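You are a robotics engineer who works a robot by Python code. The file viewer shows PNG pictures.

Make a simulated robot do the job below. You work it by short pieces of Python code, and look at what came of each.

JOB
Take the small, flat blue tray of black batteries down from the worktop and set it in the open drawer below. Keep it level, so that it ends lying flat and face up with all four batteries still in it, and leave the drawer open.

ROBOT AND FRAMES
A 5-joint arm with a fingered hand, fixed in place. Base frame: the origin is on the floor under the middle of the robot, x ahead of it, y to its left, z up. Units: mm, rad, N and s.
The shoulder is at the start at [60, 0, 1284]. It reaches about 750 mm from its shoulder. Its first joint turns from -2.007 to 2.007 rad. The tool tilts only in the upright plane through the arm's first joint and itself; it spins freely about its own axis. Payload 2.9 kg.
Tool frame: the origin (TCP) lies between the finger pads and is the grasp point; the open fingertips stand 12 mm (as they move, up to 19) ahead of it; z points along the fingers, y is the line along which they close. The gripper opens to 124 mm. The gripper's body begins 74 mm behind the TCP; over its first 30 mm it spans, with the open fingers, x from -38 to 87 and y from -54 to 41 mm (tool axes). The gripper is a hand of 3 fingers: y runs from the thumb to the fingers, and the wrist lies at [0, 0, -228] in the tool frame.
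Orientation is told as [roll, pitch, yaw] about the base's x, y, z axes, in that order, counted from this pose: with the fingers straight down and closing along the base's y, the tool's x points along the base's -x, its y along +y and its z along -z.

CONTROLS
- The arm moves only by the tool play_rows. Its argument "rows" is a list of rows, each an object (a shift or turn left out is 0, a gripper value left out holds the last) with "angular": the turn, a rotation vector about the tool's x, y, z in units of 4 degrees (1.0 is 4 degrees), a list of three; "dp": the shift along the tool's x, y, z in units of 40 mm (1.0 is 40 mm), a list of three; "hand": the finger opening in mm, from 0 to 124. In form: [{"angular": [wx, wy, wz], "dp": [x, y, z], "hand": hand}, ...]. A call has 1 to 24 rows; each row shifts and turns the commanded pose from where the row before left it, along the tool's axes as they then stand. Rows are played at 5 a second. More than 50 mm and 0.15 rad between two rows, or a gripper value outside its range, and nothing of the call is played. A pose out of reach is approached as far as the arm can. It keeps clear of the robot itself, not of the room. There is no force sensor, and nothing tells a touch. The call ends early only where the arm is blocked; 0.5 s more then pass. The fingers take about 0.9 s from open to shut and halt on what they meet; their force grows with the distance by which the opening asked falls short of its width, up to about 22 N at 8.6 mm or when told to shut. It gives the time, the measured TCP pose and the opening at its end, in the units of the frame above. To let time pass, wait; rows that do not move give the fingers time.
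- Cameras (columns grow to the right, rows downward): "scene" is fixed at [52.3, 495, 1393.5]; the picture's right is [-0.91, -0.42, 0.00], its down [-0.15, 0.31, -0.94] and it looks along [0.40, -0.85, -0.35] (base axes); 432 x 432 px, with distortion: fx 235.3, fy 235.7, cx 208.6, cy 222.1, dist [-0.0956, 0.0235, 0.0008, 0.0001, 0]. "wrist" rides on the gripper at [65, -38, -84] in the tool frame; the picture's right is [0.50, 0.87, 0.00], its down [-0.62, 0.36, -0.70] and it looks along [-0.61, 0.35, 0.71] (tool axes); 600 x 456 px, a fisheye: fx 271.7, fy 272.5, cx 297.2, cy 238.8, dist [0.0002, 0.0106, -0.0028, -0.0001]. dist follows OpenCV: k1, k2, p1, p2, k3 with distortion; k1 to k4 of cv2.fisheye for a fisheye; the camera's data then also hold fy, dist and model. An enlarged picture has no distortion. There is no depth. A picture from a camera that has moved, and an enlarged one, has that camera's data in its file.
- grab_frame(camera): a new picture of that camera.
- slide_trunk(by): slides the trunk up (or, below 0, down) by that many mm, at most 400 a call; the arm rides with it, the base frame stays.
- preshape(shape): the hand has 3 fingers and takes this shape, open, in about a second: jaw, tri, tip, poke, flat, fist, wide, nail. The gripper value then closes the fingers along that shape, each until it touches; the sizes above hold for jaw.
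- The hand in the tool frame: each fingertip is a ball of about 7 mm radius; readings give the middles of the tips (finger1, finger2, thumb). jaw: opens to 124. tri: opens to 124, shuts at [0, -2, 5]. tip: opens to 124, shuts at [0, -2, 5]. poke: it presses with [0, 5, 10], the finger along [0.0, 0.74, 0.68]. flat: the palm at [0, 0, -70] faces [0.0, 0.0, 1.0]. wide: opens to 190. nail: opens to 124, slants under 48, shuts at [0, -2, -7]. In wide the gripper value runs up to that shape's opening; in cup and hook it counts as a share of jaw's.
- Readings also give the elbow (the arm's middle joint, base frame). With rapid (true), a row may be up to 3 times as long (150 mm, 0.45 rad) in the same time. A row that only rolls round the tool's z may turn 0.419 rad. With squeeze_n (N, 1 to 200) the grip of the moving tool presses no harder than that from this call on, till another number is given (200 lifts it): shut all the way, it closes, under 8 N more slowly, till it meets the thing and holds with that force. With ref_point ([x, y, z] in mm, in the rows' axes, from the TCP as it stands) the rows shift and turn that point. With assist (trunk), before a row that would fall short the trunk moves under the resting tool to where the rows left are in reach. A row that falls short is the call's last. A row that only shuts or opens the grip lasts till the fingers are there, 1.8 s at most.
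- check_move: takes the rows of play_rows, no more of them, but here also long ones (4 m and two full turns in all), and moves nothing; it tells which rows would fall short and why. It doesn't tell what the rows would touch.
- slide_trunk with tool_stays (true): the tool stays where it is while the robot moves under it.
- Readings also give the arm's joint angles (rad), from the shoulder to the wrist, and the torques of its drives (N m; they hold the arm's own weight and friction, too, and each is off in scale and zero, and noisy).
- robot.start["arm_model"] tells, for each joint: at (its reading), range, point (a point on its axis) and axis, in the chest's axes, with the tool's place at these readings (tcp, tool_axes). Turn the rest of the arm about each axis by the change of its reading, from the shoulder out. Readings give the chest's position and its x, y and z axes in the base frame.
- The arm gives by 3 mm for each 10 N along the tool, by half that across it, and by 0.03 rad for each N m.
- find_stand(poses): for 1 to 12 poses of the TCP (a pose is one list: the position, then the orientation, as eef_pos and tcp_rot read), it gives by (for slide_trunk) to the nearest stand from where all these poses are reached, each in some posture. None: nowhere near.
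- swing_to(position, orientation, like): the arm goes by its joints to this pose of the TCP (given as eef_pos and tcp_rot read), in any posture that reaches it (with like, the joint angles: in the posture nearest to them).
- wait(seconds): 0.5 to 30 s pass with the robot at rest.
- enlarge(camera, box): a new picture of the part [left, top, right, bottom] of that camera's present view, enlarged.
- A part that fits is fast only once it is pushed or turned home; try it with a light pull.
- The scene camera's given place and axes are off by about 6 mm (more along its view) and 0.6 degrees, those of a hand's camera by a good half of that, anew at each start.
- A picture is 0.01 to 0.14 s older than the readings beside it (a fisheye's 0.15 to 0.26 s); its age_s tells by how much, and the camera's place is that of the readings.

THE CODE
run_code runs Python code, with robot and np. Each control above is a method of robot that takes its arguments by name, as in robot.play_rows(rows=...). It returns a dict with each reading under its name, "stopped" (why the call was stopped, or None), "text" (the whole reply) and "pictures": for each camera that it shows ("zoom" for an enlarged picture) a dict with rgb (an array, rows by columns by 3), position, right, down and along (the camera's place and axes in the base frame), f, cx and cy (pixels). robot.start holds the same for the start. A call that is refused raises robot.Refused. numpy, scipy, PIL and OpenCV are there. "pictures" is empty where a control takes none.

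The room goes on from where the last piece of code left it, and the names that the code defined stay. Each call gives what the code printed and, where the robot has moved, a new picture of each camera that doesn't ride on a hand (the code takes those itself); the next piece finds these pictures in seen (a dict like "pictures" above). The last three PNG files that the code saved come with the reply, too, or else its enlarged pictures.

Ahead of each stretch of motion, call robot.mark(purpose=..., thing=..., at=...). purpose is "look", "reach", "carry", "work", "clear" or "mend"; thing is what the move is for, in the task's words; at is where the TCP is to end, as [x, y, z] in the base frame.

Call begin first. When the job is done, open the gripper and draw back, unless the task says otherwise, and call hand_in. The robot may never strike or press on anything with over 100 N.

Request:
begin()

```text
The code runs in /workdir/runs/start0.
time: 0.0
eef_pos: [271.0, -138.3, 1207.6]
tcp_rot: [-0.002, 0.0, -0.001]
finger_gap: 124.1
shape: jaw
fingertips: [[59.1, 34.3, 4.9], [-59.0, 33.7, 5.1], [-0.4, -69.1, 4.9]]
joint angles: [0.586, 0.126, 0.0, 2.227, 0.0, 0.789, -2.157]
joint torques: [-0.11, -5.43, -0.18, -2.61, -0.06, -0.01, 0.03]
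elbow: [119.2, -37.6, 1571.1]
trunk travel left (down, up): [-825.0, 165.0]
chest position: [-0.2, 0.4, 1284.7]
chest axes: [[1.0, 0.0002, 0.0001], [-0.0002, 1.0, -0.0006], [-0.0001, 0.0006, 1.0]]
at 0 s; pictures: scene
```

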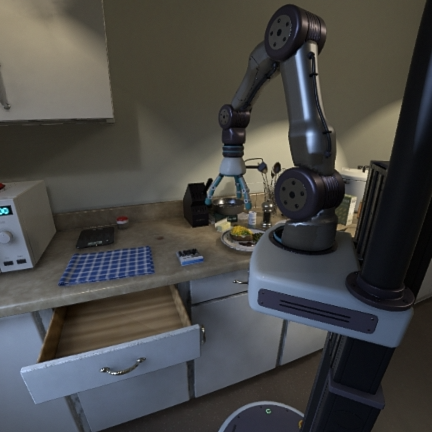

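```python
print(robot.start.keys())
for k,v in robot.start.items():
    if k not in ('pictures',): print(k, v)
p=robot.start['pictures']['scene']
print({k:v for k,v in p.items() if k!='rgb'})
from PIL import Image
z1=robot.enlarge(camera='scene',box=[155,220,227,292])
z2=robot.enlarge(camera='scene',box=[10,220,226,436-4])
w=robot.grab_frame(camera='wrist')
print(z1['text'],z2['text'],w['text'])
for n,z in (('z1',z1['pictures']['zoom']),('z2',z2['pictures']['zoom']),('w',w['pictures']['wrist'])):
    Image.fromarray(z['rgb']).save(n+'.png'); print({k:v for k,v in z.items() if k!='rgb'}, z['rgb'].shape)
```

```text
dict_keys(['stopped', 'text', 'time', 'eef_pos', 'tcp_rot', 'finger_gap', 'shape', 'fingertips', 'joint angles', 'joint torques', 'elbow', 'trunk travel left (down, up)', 'chest position', 'chest axes', 'pictures', 'arm_model'])
stopped None
text time: 0.0
eef_pos: [271.0, -138.3, 1207.6]
tcp_rot: [-0.002, 0.0, -0.001]
finger_gap: 124.1
shape: jaw
fingertips: [[59.1, 34.3, 4.9], [-59.0, 33.7, 5.1], [-0.4, -69.1, 4.9]]
joint angles: [0.586, 0.126, 0.0, 2.227, 0.0, 0.789, -2.157]
joint torques: [-0.11, -5.43, -0.18, -2.61, -0.06, -0.01, 0.03]
elbow: [119.2, -37.6, 1571.1]
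trunk travel left (down, up): [-825.0, 165.0]
chest position: [-0.2, 0.4, 1284.7]
chest axes: [[1.0, 0.0002, 0.0001], [-0.0002, 1.0, -0.0006], [-0.0001, 0.0006, 1.0]]
time 0.0
eef_pos [271.0, -138.3, 1207.6]
tcp_rot [-0.002, 0.0, -0.001]
finger_gap 124.1
shape jaw
fingertips [[59.1, 34.3, 4.9], [-59.0, 33.7, 5.1], [-0.4, -69.1, 4.9]]
joint angles [0.586, 0.126, 0.0, 2.227, 0.0, 0.789, -2.157]
joint torques [-0.11, -5.43, -0.18, -2.61, -0.06, -0.01, 0.03]
elbow [119.2, -37.6, 1571.1]
trunk travel left (down, up) [-825.0, 165.0]
chest position [-0.2, 0.4, 1284.7]
chest axes [[1.0, 0.0002, 0.0001], [-0.0002, 1.0, -0.0006], [-0.0001, 0.0006, 1.0]]
arm_model {'at': [0.58573, 0.12601, 0.0, 2.22652, 0.0, 0.78924, -2.1567], 'range': [[-1.95477, 1.95477], [-0.31416, 2.70526], [0.0, 0.0], [0.03491, 2.56563], [0.0, 0.0], [-2.00713, 2.00713], [-3.00197, 3.00197]], 'point': [[60.2, -0.7, -99.9], [60.2, -0.8, 0.1], [69.4, -7.0, 87.5], [118.2, -39.5, 287.4], [180.4, -80.7, 259.8], [271.4, -141.0, 151.3], [271.3, -140.9, 81.3]], 'axis': [[-0.0001, 0.0006, -1.0], [0.5528, 0.8333, 0.0004], [0.0, 0.0, 0.0], [0.5528, 0.8333, 0.0004], [0.0, 0.0, 0.0], [0.5528, 0.8333, 0.0004], [-0.0002, 0.0007, -1.0]], 'slides': [False, False, False, False, False, False, False], 'tcp': [271.3, -140.8, -76.8], 'tool_axes': [[-1.0, -0.0002, 0.0002], [-0.0002, 1.0, 0.0007], [-0.0002, 0.0007, -1.0]]}
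{'position': array([  52.3,  495. , 1393.5]), 'right': array([-0.907 , -0.4211,  0.    ]), 'down': array([-0.1456,  0.3135, -0.9384]), 'along': array([ 0.3951, -0.8511, -0.3457]), 'f': 235.3, 'cx': 208.6, 'cy': 222.1, 'fy': 235.7, 'dist': array([-0.0956,  0.0235,  0.0008,  0.0001,  0.    ]), 'model': 'radial', 'age_s': 0.046}
5.93 times; it has an f, cx and cy of its own 1.81 times; it has an f, cx and cy of its own taken
{'position': array([  52.3,  495. , 1393.5]), 'right': array([-0.907 , -0.4211,  0.    ]), 'down': array([-0.1456,  0.3135, -0.9384]), 'along': array([ 0.3951, -0.8511, -0.3457]), 'f': 1395.2, 'cx': 321.8, 'cy': 12.6, 'age_s': 0.046} (432, 432, 3)
{'position': array([  52.3,  495. , 1393.5]), 'right': array([-0.907 , -0.4211,  0.    ]), 'down': array([-0.1456,  0.3135, -0.9384]), 'along': array([ 0.3951, -0.8511, -0.3457]), 'f': 426.8, 'cx': 398.1, 'cy': 8.5, 'age_s': 0.046} (432, 432, 3)
{'position': array([ 204.4, -176.3, 1290.9]), 'right': array([-5.009e-01,  8.656e-01,  4.000e-04]), 'down': array([0.6179, 0.3573, 0.7004]), 'along': array([ 0.6061,  0.351 , -0.7138]), 'f': 271.7, 'cx': 297.2, 'cy': 238.8, 'fy': 272.5, 'dist': array([ 0.0002,  0.0106, -0.0028, -0.0001]), 'model': 'fisheye', 'age_s': 0.201} (456, 600, 3)
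at 0 s; pictures: z1.png, z2.png, w.png
```

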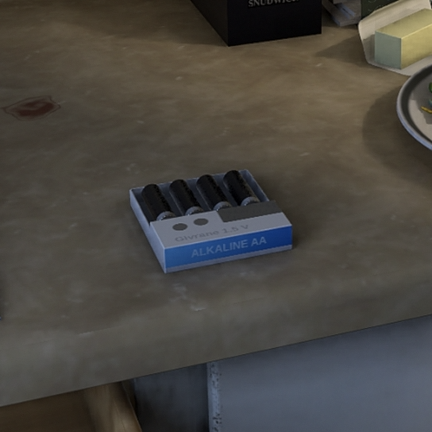

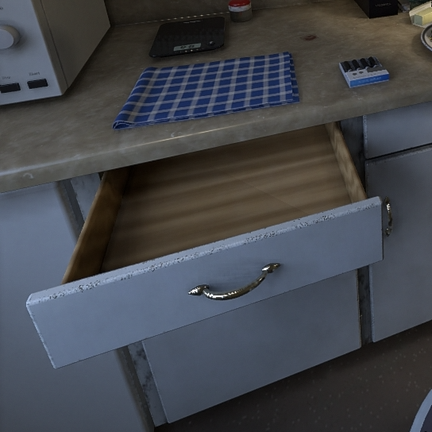

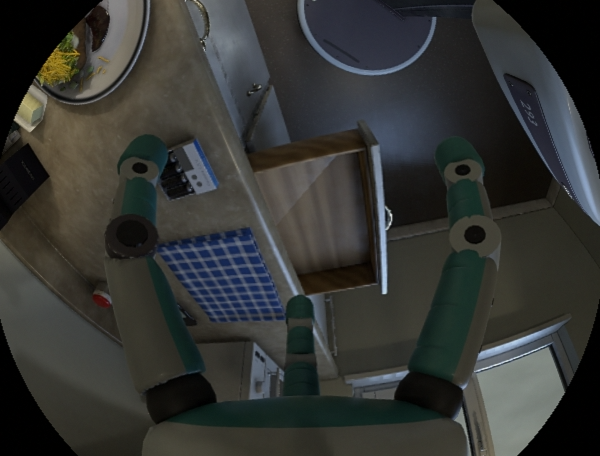

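```python
import cv2
def save(z,n,scale=1):
    im=Image.fromarray(z['rgb'])
    if scale!=1: im=im.resize((int(im.width*scale),int(im.height*scale)),Image.LANCZOS)
    im.save(n+'.png')
Z1=z1['pictures']['zoom'];Z2=z2['pictures']['zoom'];W0=w['pictures']['wrist'];S0=robot.start['pictures']['scene']
WZ1=robot.enlarge(camera='wrist',box=[140,120,240,220])['pictures']['zoom']
WZ2=robot.enlarge(camera='wrist',box=[215,105,415,305])['pictures']['zoom']
save(WZ1,'wz1',2);save(WZ2,'wz2',2);save(Z1,'z1',2)
for z in (WZ1,WZ2):print({k:v for k,v in z.items() if k!='rgb'}, z['rgb'].shape)
```

```text
{'position': array([ 204.4, -176.3, 1290.9]), 'right': array([-5.009e-01,  8.656e-01,  4.000e-04]), 'down': array([0.6179, 0.3573, 0.7004]), 'along': array([ 0.6061,  0.351 , -0.7138]), 'f': 1224.2, 'cx': 861.8, 'cy': 667.5, 'age_s': 0.201} (600, 600, 3)
{'position': array([ 204.4, -176.3, 1290.9]), 'right': array([-5.009e-01,  8.656e-01,  4.000e-04]), 'down': array([0.6179, 0.3573, 0.7004]), 'along': array([ 0.6061,  0.351 , -0.7138]), 'f': 707.7, 'cx': 240.9, 'cy': 409.5, 'age_s': 0.201} (600, 600, 3)
at 0 s; pictures: wz1.png, wz2.png, z1.png
```

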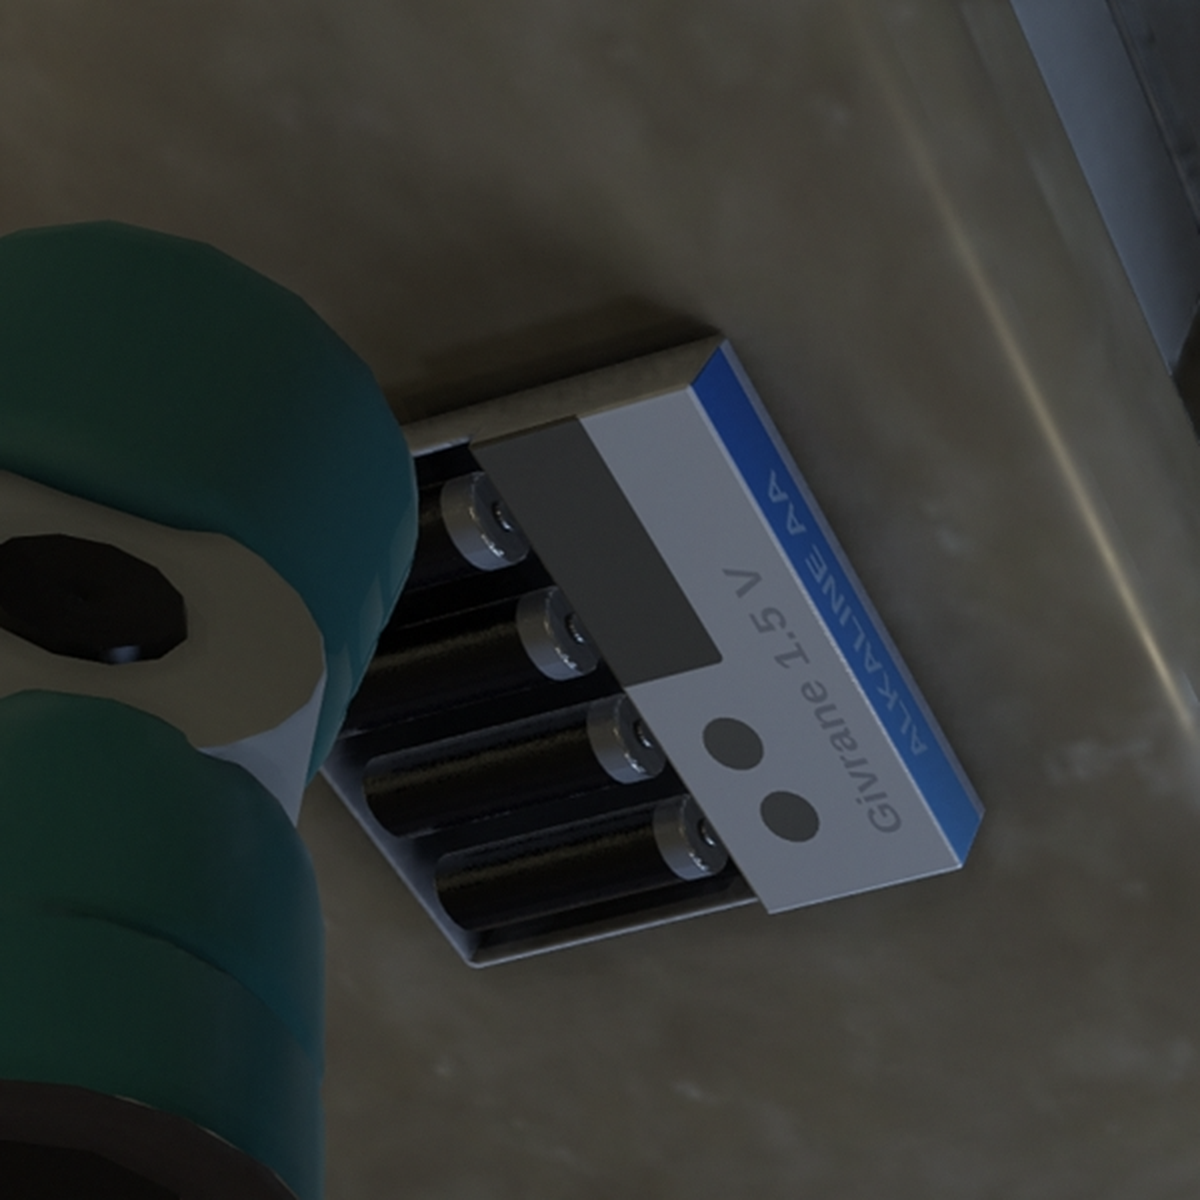

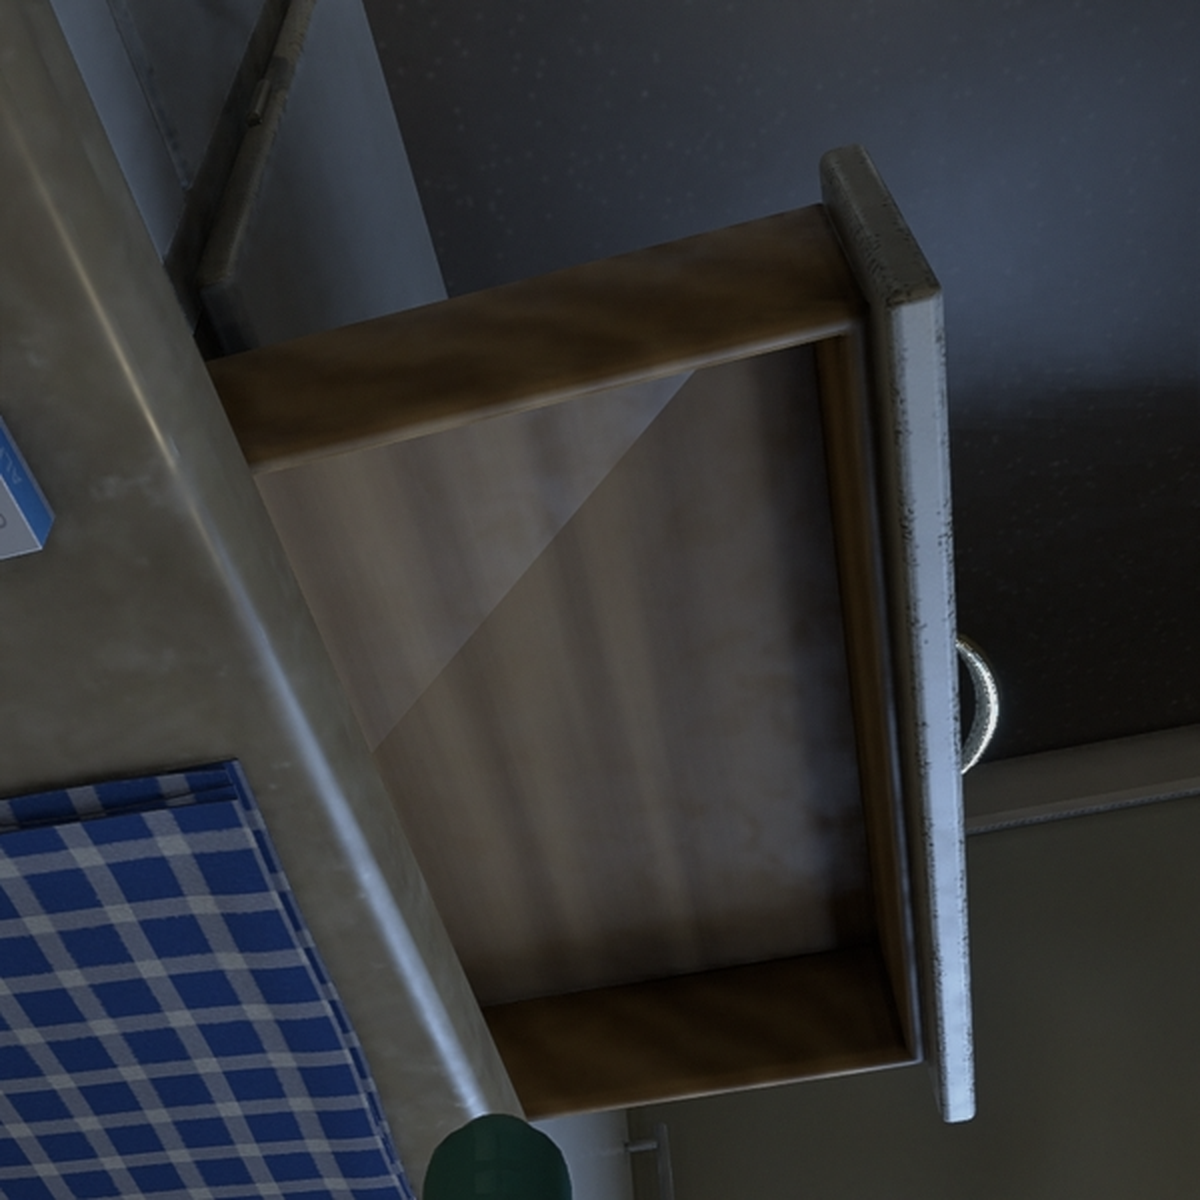

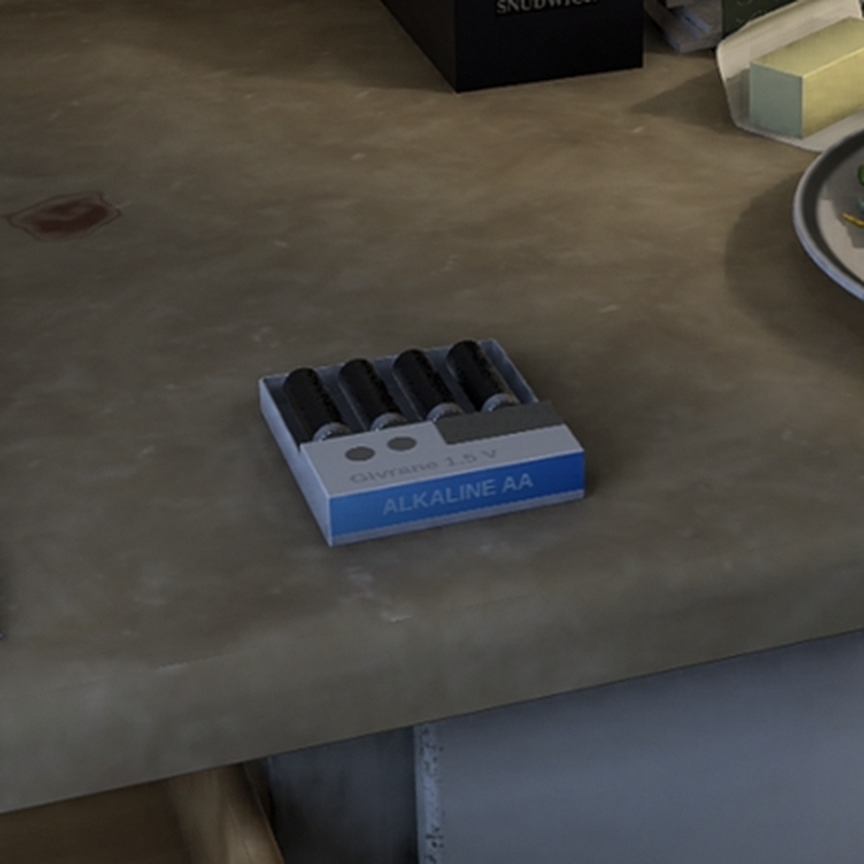

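```python
def ray(c,u,v,s=1):
    u=(u+0.5)/s-0.5; v=(v+0.5)/s-0.5
    if 'model' in c:
        K=np.array([[c['f'],0,c['cx']],[0,c['fy'],c['cy']],[0,0,1.]])
        pt=np.array([[[u,v]]],float)
        if c['model']=='fisheye': x,y=cv2.fisheye.undistortPoints(pt,K,np.array(c['dist'],float))[0,0]
        else: x,y=cv2.undistortPoints(pt,K,np.array(c['dist'],float))[0,0]
    else:
        x=(u-c['cx'])/c['f']; y=(v-c['cy'])/c['f']
    d=c['right']*x+c['down']*y+c['along']
    return np.array(c['position'],float), d/np.linalg.norm(d)
def tri(*rs):
    A=np.zeros((3,3));b=np.zeros(3)
    for o,d in rs:
        M=np.eye(3)-np.outer(d,d);A+=M;b+=M@o
    p=np.linalg.solve(A,b)
    return p,[round(float(np.linalg.norm(np.cross(p-o,d))),1) for o,d in rs]
def onz(r,z):
    o,d=r; return o+d*(z-o[2])/d[2]
np.set_printoptions(precision=1,suppress=True)
M={'FLt':((329,498),(961,866)),'FRt':((584,449),(691,387)),'FLb':((332,545),(985,810)),'FRb':((584,496),(725,338)),'BLt':((260,379),(472,966)),'lidBL':((300,444),(770,913)),'lidBR':((549,401),(470,443)),'patch':((446,444),(721,661)),'c1':((402,443),(733,743)),'c2':((360,454),(789,816))}
P={}
for k,(a,b) in M.items():
    P[k],e=tri(ray(Z1,*a,2),ray(WZ1,*b,2));print(k,P[k],e)
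Z3=robot.enlarge(camera='scene',box=[130,275,220,365])['pictures']['zoom']
Z4=robot.enlarge(camera='scene',box=[10,300,120,410])['pictures']['zoom']
save(Z3,'z3',2);save(Z4,'z4',2);save(Z2,'z2',2)
```

```text
FLt [ 470.  -170.9  944.6] [2.2, 2.2]
FRt [ 408.2 -229.4  947.6] [2.1, 2.1]
FLb [ 469.5 -170.6  927.9] [2.2, 2.2]
FRb [ 408.5 -229.5  930.1] [2.1, 2.1]
BLt [ 538.5 -238.9  939.1] [3.0, 3.0]
lidBL [ 495.7 -196.   945.1] [2.7, 2.7]
lidBR [ 433.8 -255.4  946.7] [2.6, 2.6]
patch [ 451.3 -215.   946.2] [2.7, 2.7]
c1 [ 465.  -209.7  946. ] [2.6, 2.6]
c2 [ 474.4 -198.4  945.4] [2.5, 2.5]
at 0 s; pictures: z3.png, z4.png, z2.png
```

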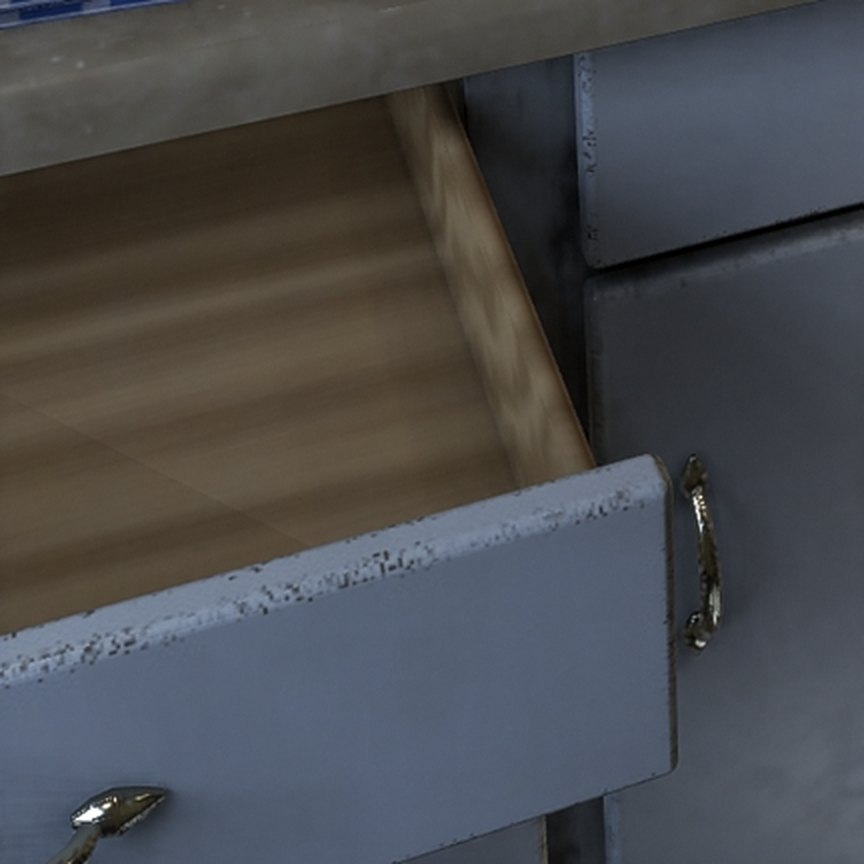

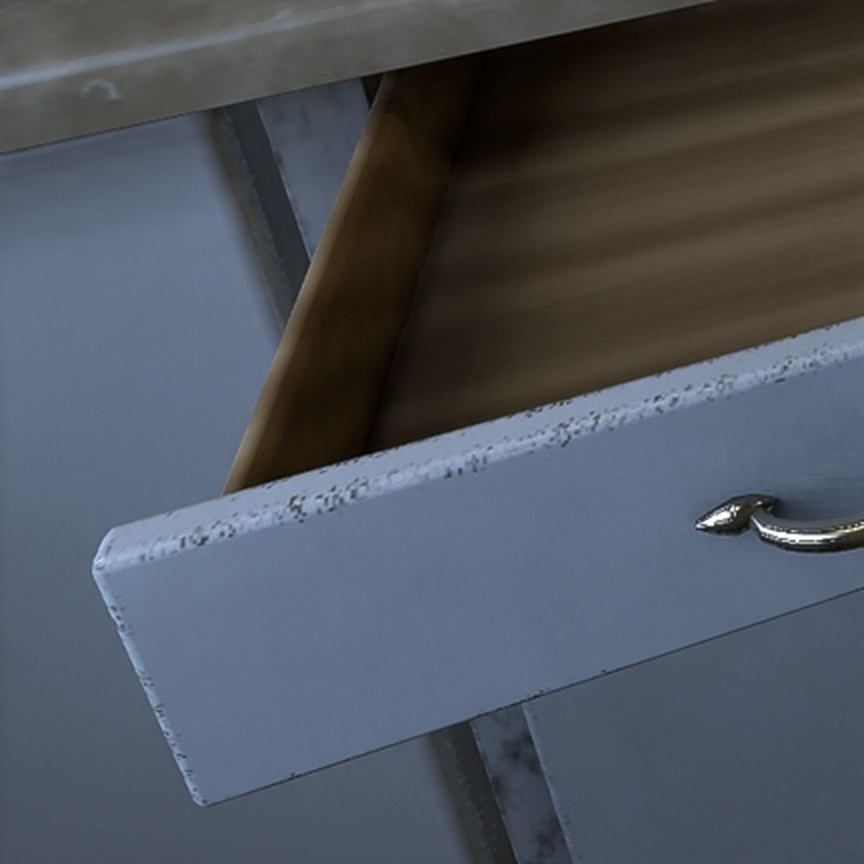

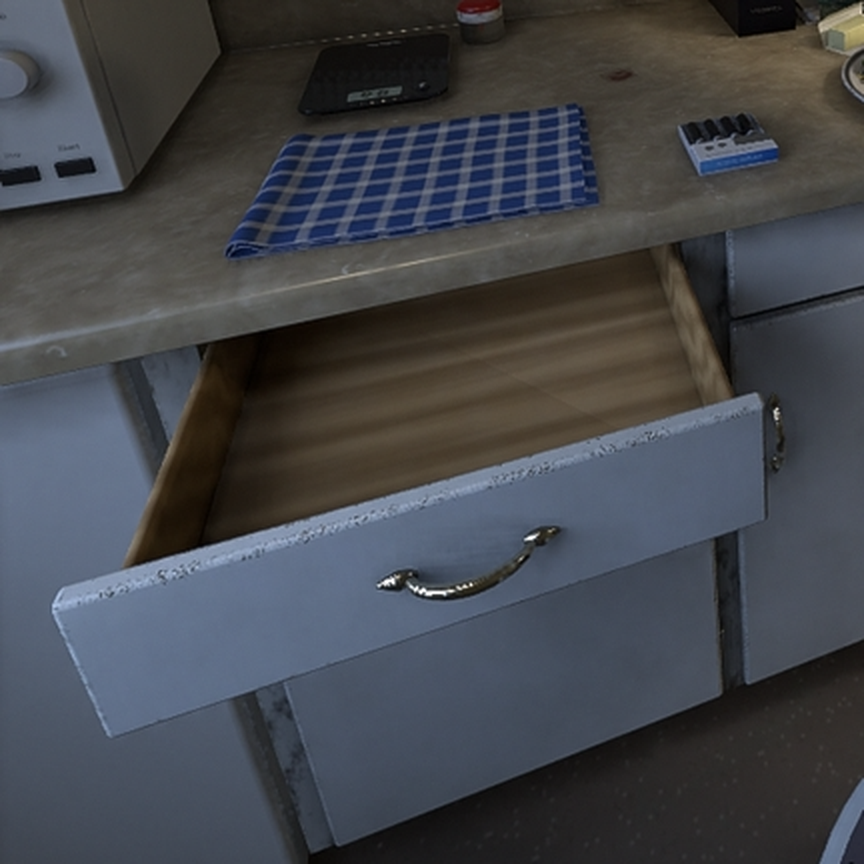

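```python
D={}
for k,(c,a,b) in {'RtO':(Z3,(669,482),(941,291)),'RtI':(Z3,(652,455),(889,305)),'RbO':(Z3,(675,768),(860,146)),'LtO':(Z4,(94,570),(974,1117)),'LtI':(Z4,(112,528),(946,1121)),'cloth':(Z2,(599,203),(238,760))}.items():
    D[k],e=tri(ray(c,*a,2),ray(WZ2,*b,2));print(k,D[k],e)
def plane(c,a,b,s=2):
    o,d1=ray(c,*a,s);_,d2=ray(c,*b,s);n=np.cross(d1,d2);return o,n/np.linalg.norm(n)
def hit(r,pl):
    o,d=r;q,n=pl;return o+d*((q-o)@n)/(d@n)
pl=plane(Z4,(368,450),(460,150))
print('floor L',hit(ray(WZ2,482,1006,2),pl),hit(ray(WZ2,878,940,2),pl))
pl=plane(Z4,(222,493),(384,73))
print('wall L top',hit(ray(WZ2,528,1118,2),pl),hit(ray(WZ2,920,1061,2),pl))
pl=plane(Z3,(597,465),(443,85))
print('wall R top',hit(ray(WZ2,255,470,2),pl),hit(ray(WZ2,850,325,2),pl))
for z in (770,780,790,800):
    print(z,'floorR',onz(ray(Z3,517,487,2),z),onz(ray(Z3,386,98,2),z),'floorfront',onz(ray(WZ2,815,345,2),z),onz(ray(WZ2,878,940,2),z))
for z in (928,):
    print('counter edge',onz(ray(WZ2,30,110,2),z),onz(ray(WZ2,470,1100,2),z))
for z in (890,900,910,920):
    print('counter silhouette',z,onz(ray(WZ2,50,0,2),z),onz(ray(WZ2,528,1118,2),z),onz(ray(Z2,0,384,2),z),onz(ray(Z2,863,203,2),z))
```

```text
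RtO [294.2  33.3 880.5] [0.1, 0.1]
RtI [305.4  23.8 878.5] [0.2, 0.2]
RbO [294.6  33.1 758.3] [0.6, 0.6]
LtO [616.  356.4 875.5] [0.4, 0.4]
LtI [626.  346.1 876. ] [0.1, 0.1]
cloth [534.6 -84.3 927.2] [3.0, 3.0]
floor L [778.3 155.8 772.2] [614.8 317.  773.3]
wall L top [772.3 181.9 844.5] [619.2 330.2 848.1]
wall R top [ 464.9 -115.9  858.3] [321.1  26.2 860.7]
770 floorR [397.7 -39.6 770. ] [ 582.8 -225.6  770. ] floorfront [358.8  62.4 770. ] [617.5 320.2 770. ]
780 floorR [392.2 -31.  780. ] [ 574.2 -214.   780. ] floorfront [355.9  57.8 780. ] [609.5 310.7 780. ]
790 floorR [386.7 -22.4 790. ] [ 565.7 -202.4  790. ] floorfront [352.9  53.3 790. ] [601.6 301.1 790. ]
800 floorR [381.1 -13.8 800. ] [ 557.2 -190.9  800. ] floorfront [349.9  48.7 800. ] [593.7 291.6 800. ]
counter edge [ 359.9 -212.   928. ] [667.   85.2 928. ]
counter silhouette 890 [ 348.1 -219.4  890. ] [714.5 145.4 890. ] [845.4 277.4 890. ] [ 320.7 -252.2  890. ]
counter silhouette 900 [ 344.5 -218.3  900. ] [701.8 137.4 900. ] [829.6 281.8 900. ] [ 315.4 -237.4  900. ]
counter silhouette 910 [ 341.  -217.2  910. ] [689.  129.4 910. ] [813.9 286.1 910. ] [ 310.1 -222.5  910. ]
counter silhouette 920 [ 337.4 -216.1  920. ] [676.3 121.4 920. ] [798.1 290.4 920. ] [ 304.7 -207.7  920. ]
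at 0 s; pictures: none, as the robot has not moved
```

```python
ZH=robot.enlarge(camera='scene',box=[192,145,264,217])['pictures']['zoom']
save(ZH,'zh',2.5)
im=Image.fromarray(Z1['rgb']).crop((115,155,315,290)).resize((1200,810),Image.BICUBIC)
a=np.array(im).astype(float);a=(255*(a/255)**0.7).astype(np.uint8);Image.fromarray(a).save('zt.png')
save(W0,'w0',2)
print(robot.find_stand(poses=[[473,-234,945,0,0,-2.356],[473,-234,1030,0,0,-2.356],[477,32,790,0,0,-2.356],[477,32,990,0,0,-2.356]])['text'])
```

```text
by: -100.0
at 0 s; pictures: scene, zh.png, zt.png, w0.png
```

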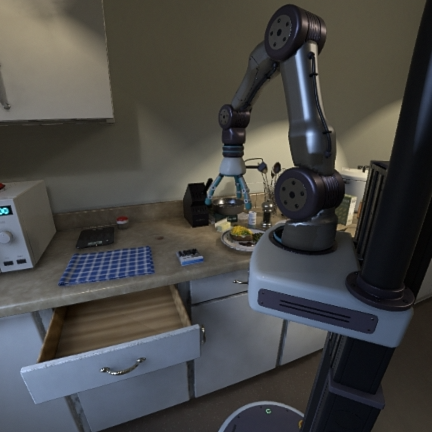

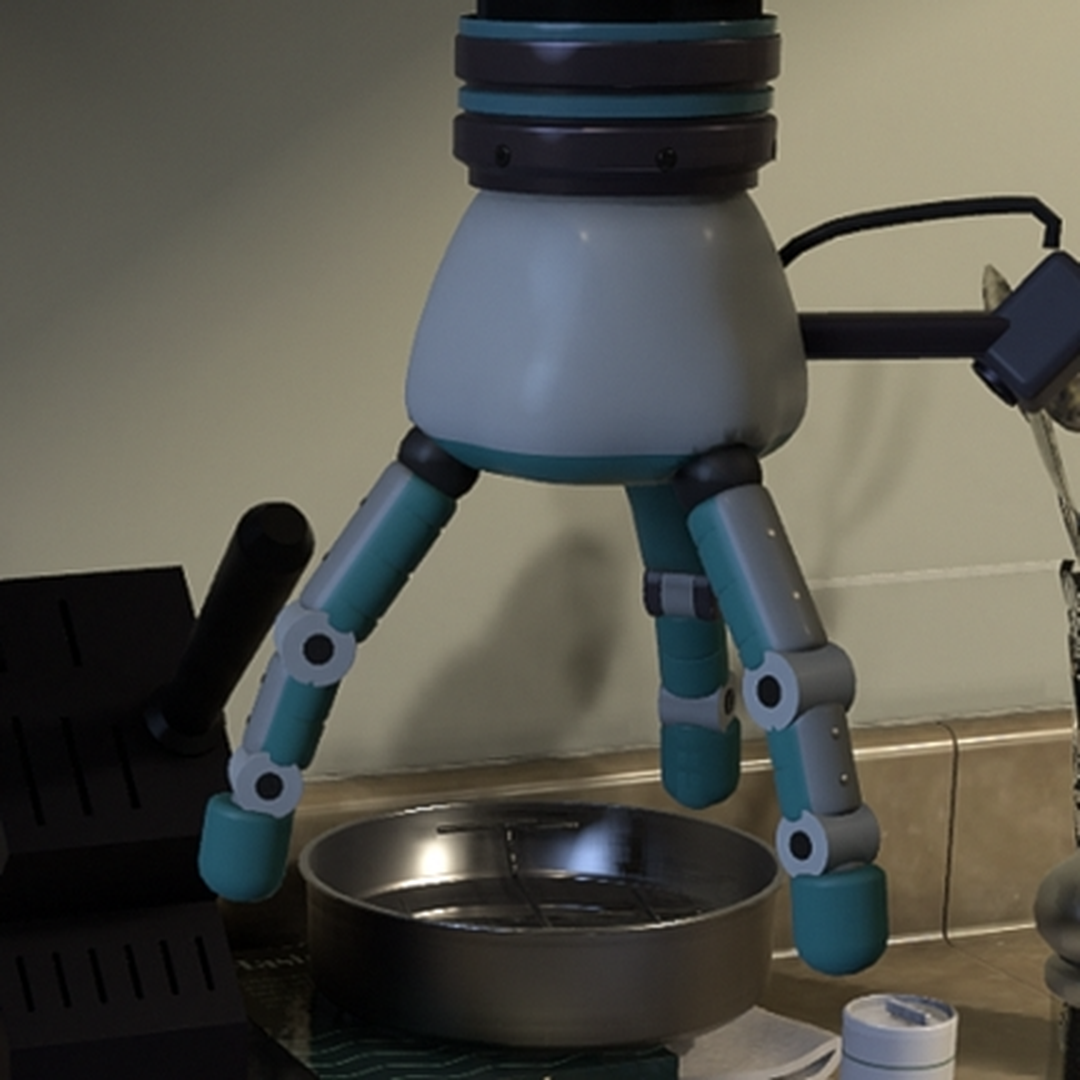

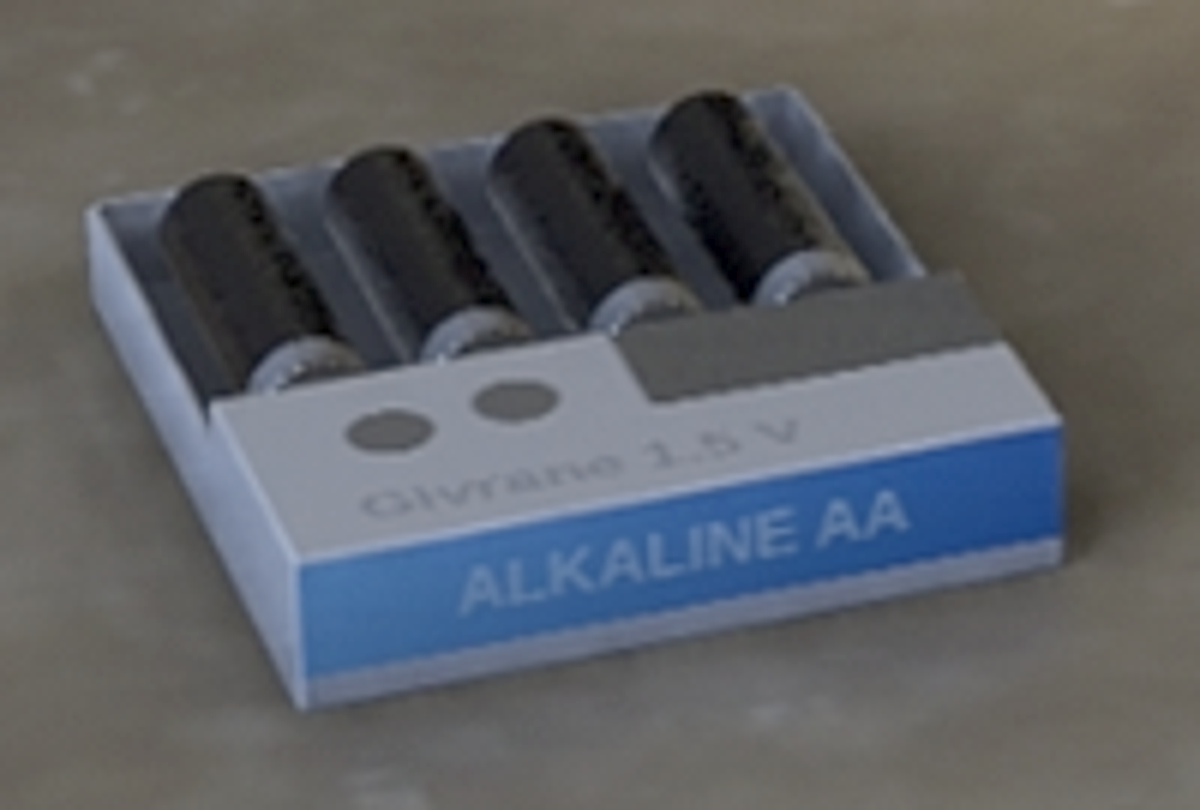

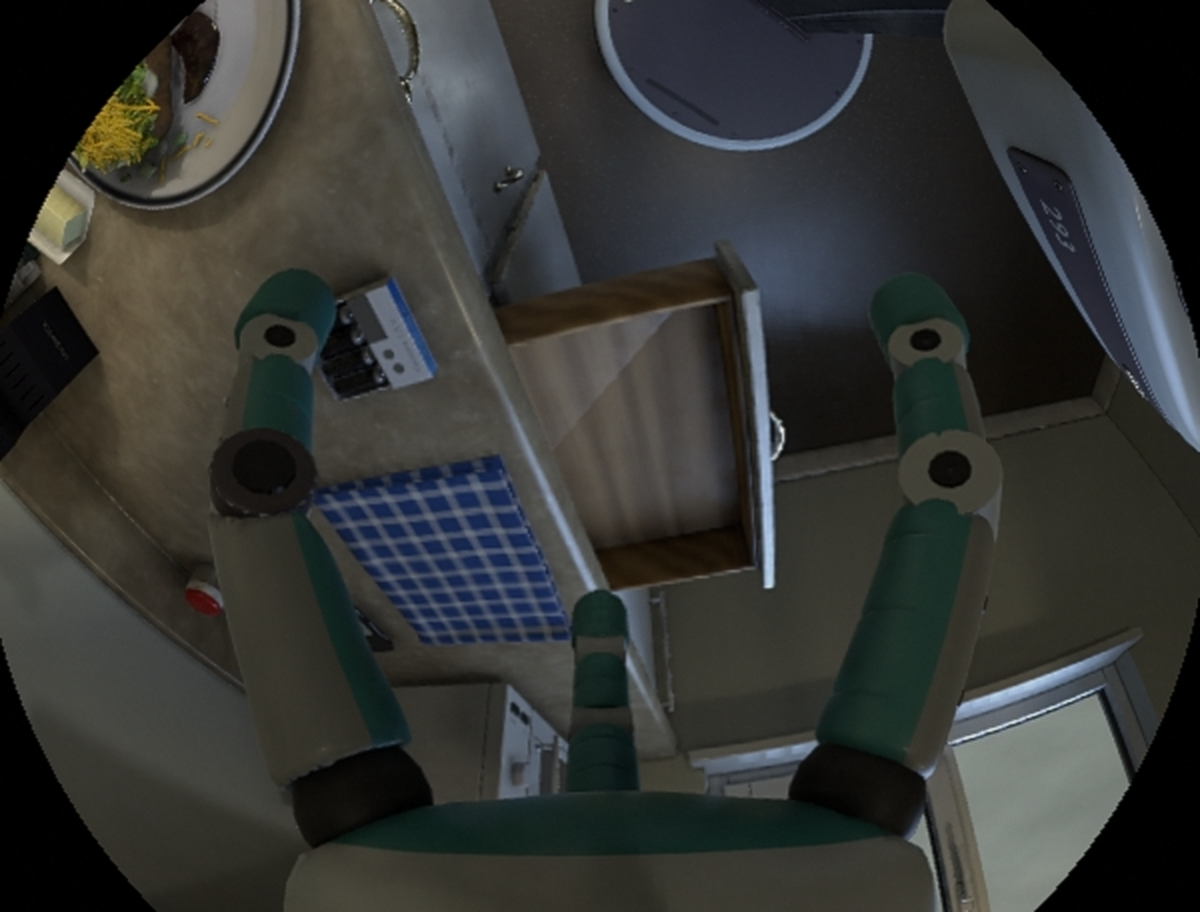

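```python
from scipy.spatial.transform import Rotation as Rot
R0=np.diag([-1.,1,-1])
def Rof(rpy): return Rot.from_euler('xyz',rpy).as_matrix()@R0
def ab(p): return np.array([(p[0]+p[1])/2**.5,(p[1]-p[0])/2**.5,p[2]])
def xy(a,b,z): return np.array([(a-b)/2**.5,(a+b)/2**.5,z])
cmd={'p':np.array([271.0,-138.3,1207.6]),'yaw':0.0}
def mkrows(ps,yaws,hands=None,p0=None,y0=None):
    p=cmd['p'] if p0 is None else p0; y=cmd['yaw'] if y0 is None else y0
    rows=[]
    for i,(q,yy) in enumerate(zip(ps,yaws)):
        R=Rof([0,0,y]);R2=Rof([0,0,yy])
        r={'dp':[float(v) for v in R.T@(np.array(q)-p)/40],'angular':[float(v) for v in Rot.from_matrix(R.T@R2).as_rotvec()/np.radians(4)]}
        if hands is not None and hands[i] is not None: r['hand']=float(hands[i])
        rows.append(r);p=np.array(q,float);y=yy
    return rows
def prof(n,k=0.25):
    t=(np.arange(n)+.5)/n; v=np.minimum(1,np.minimum(t,1-t)/k); v=np.sin(v*np.pi/2); return np.cumsum(v)/v.sum()
def play(ps,yaws,hands=None,**kw):
    r=robot.play_rows(rows=mkrows(ps,yaws,hands),**kw)
    cmd['p']=np.array(ps[-1],float);cmd['yaw']=yaws[-1]
    print(r['text']);return r
Y=-2.37
ps=[[473,-234,1030],[473,-234,945],[473,-234,990],xy(360,-315,990),xy(360,-315,790)]
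print(robot.check_move(rows=mkrows(ps,[Y]*5))['text'])
for a in (330,360):
  print(robot.find_stand(poses=[list(xy(a,-315,790))+[0,0,Y]])['text'])
print(robot.find_stand(poses=[[473,-234,945,0,0,Y]])['text'])
```

```text
every row is in reach
fingertips at the last pose, as now bent (base frame): [[543.0, 47.0, 785.0], [459.0, -35.0, 785.0], [429.0, 80.0, 785.0]]
by: -200.0
by: -200.0
by: -100.0
at 0 s; pictures: scene
```

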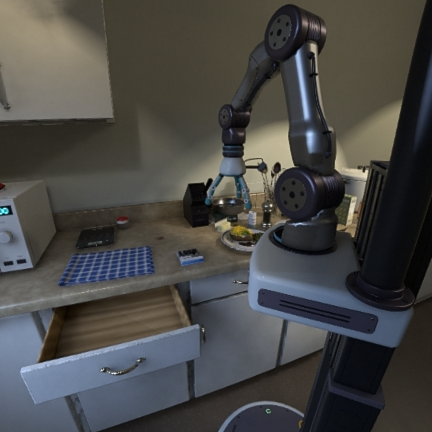

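```python
tgt=np.array([472.,-233.,1010.])
robot.mark(purpose='reach',thing='blue tray of batteries',at=[472,-233,945])
s=prof(22,0.25);p0=cmd['p'].copy()
ps=[np.array([*(p0[:2]+(tgt[:2]-p0[:2])*t),p0[2]+(tgt[2]-p0[2])*t**1.5]) for t in s]
yaws=list(Y*s)
print(max(abs(np.diff([0]+yaws))))
r1=play(ps,yaws)
W1=robot.grab_frame(camera='wrist')['pictures']['wrist'];save(W1,'w1',2)
```

```text
0.13147183867068168
time: 5.2
eef_pos: [475.2, -236.6, 1009.7]
tcp_rot: [0.001, -0.002, -2.368]
finger_gap: 124.1
shape: jaw
fingertips: [[59.1, 34.3, 4.9], [-59.0, 33.7, 5.1], [-0.4, -69.1, 4.9]]
joint angles: [0.518, 1.185, 0.0, 1.112, 0.0, 0.845, 0.279]
joint torques: [-0.48, -13.87, -0.03, -2.6, -0.07, -0.06, 0.03]
elbow: [309.7, -137.7, 1365.3]
joints allow a turn about the tool's z of: [2.618, -3.142]
trunk travel left (down, up): [-825.0, 165.0]
chest position: [1.2, -0.8, 1283.3]
chest axes: [[1.0, 0.0, -0.0011], [0.0, 1.0, 0.0], [0.0011, 0.0, 1.0]]
at 5 s; pictures: scene, w1.png
```

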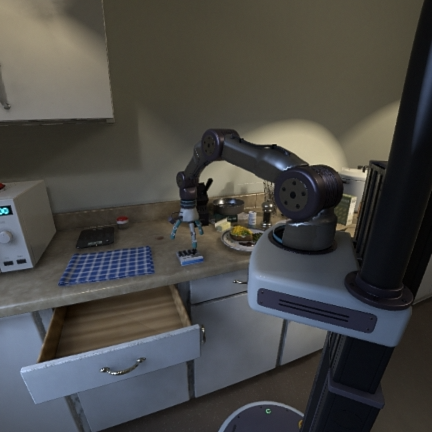

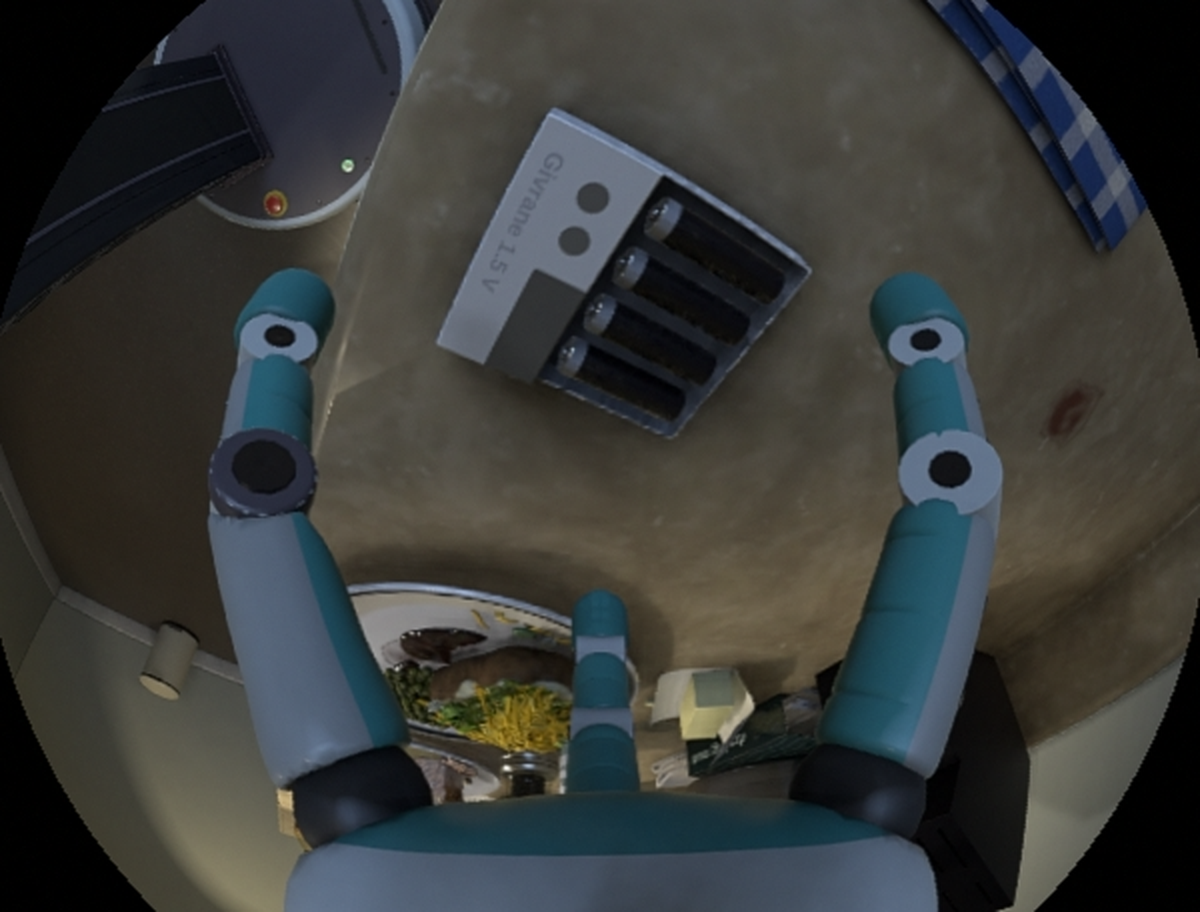

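```python
WZ3=robot.enlarge(camera='wrist',box=[205,30,415,240])['pictures']['zoom'];save(WZ3,'wz3',2)
Z5=robot.enlarge(camera='scene',box=[152,203,224,275])['pictures']['zoom'];save(Z5,'z5',2.5)
print({k:v for k,v in WZ3.items() if k!='rgb'})
```

```text
{'position': array([ 494.5, -164.1, 1092.9]), 'right': array([ 1. , -0.3, -0. ]), 'down': array([-0.2, -0.7,  0.7]), 'along': array([-0.2, -0.7, -0.7]), 'f': 572.0, 'cx': 258.7, 'cy': 597.1, 'age_s': 0.204}
at 5 s; pictures: wz3.png, z5.png
```

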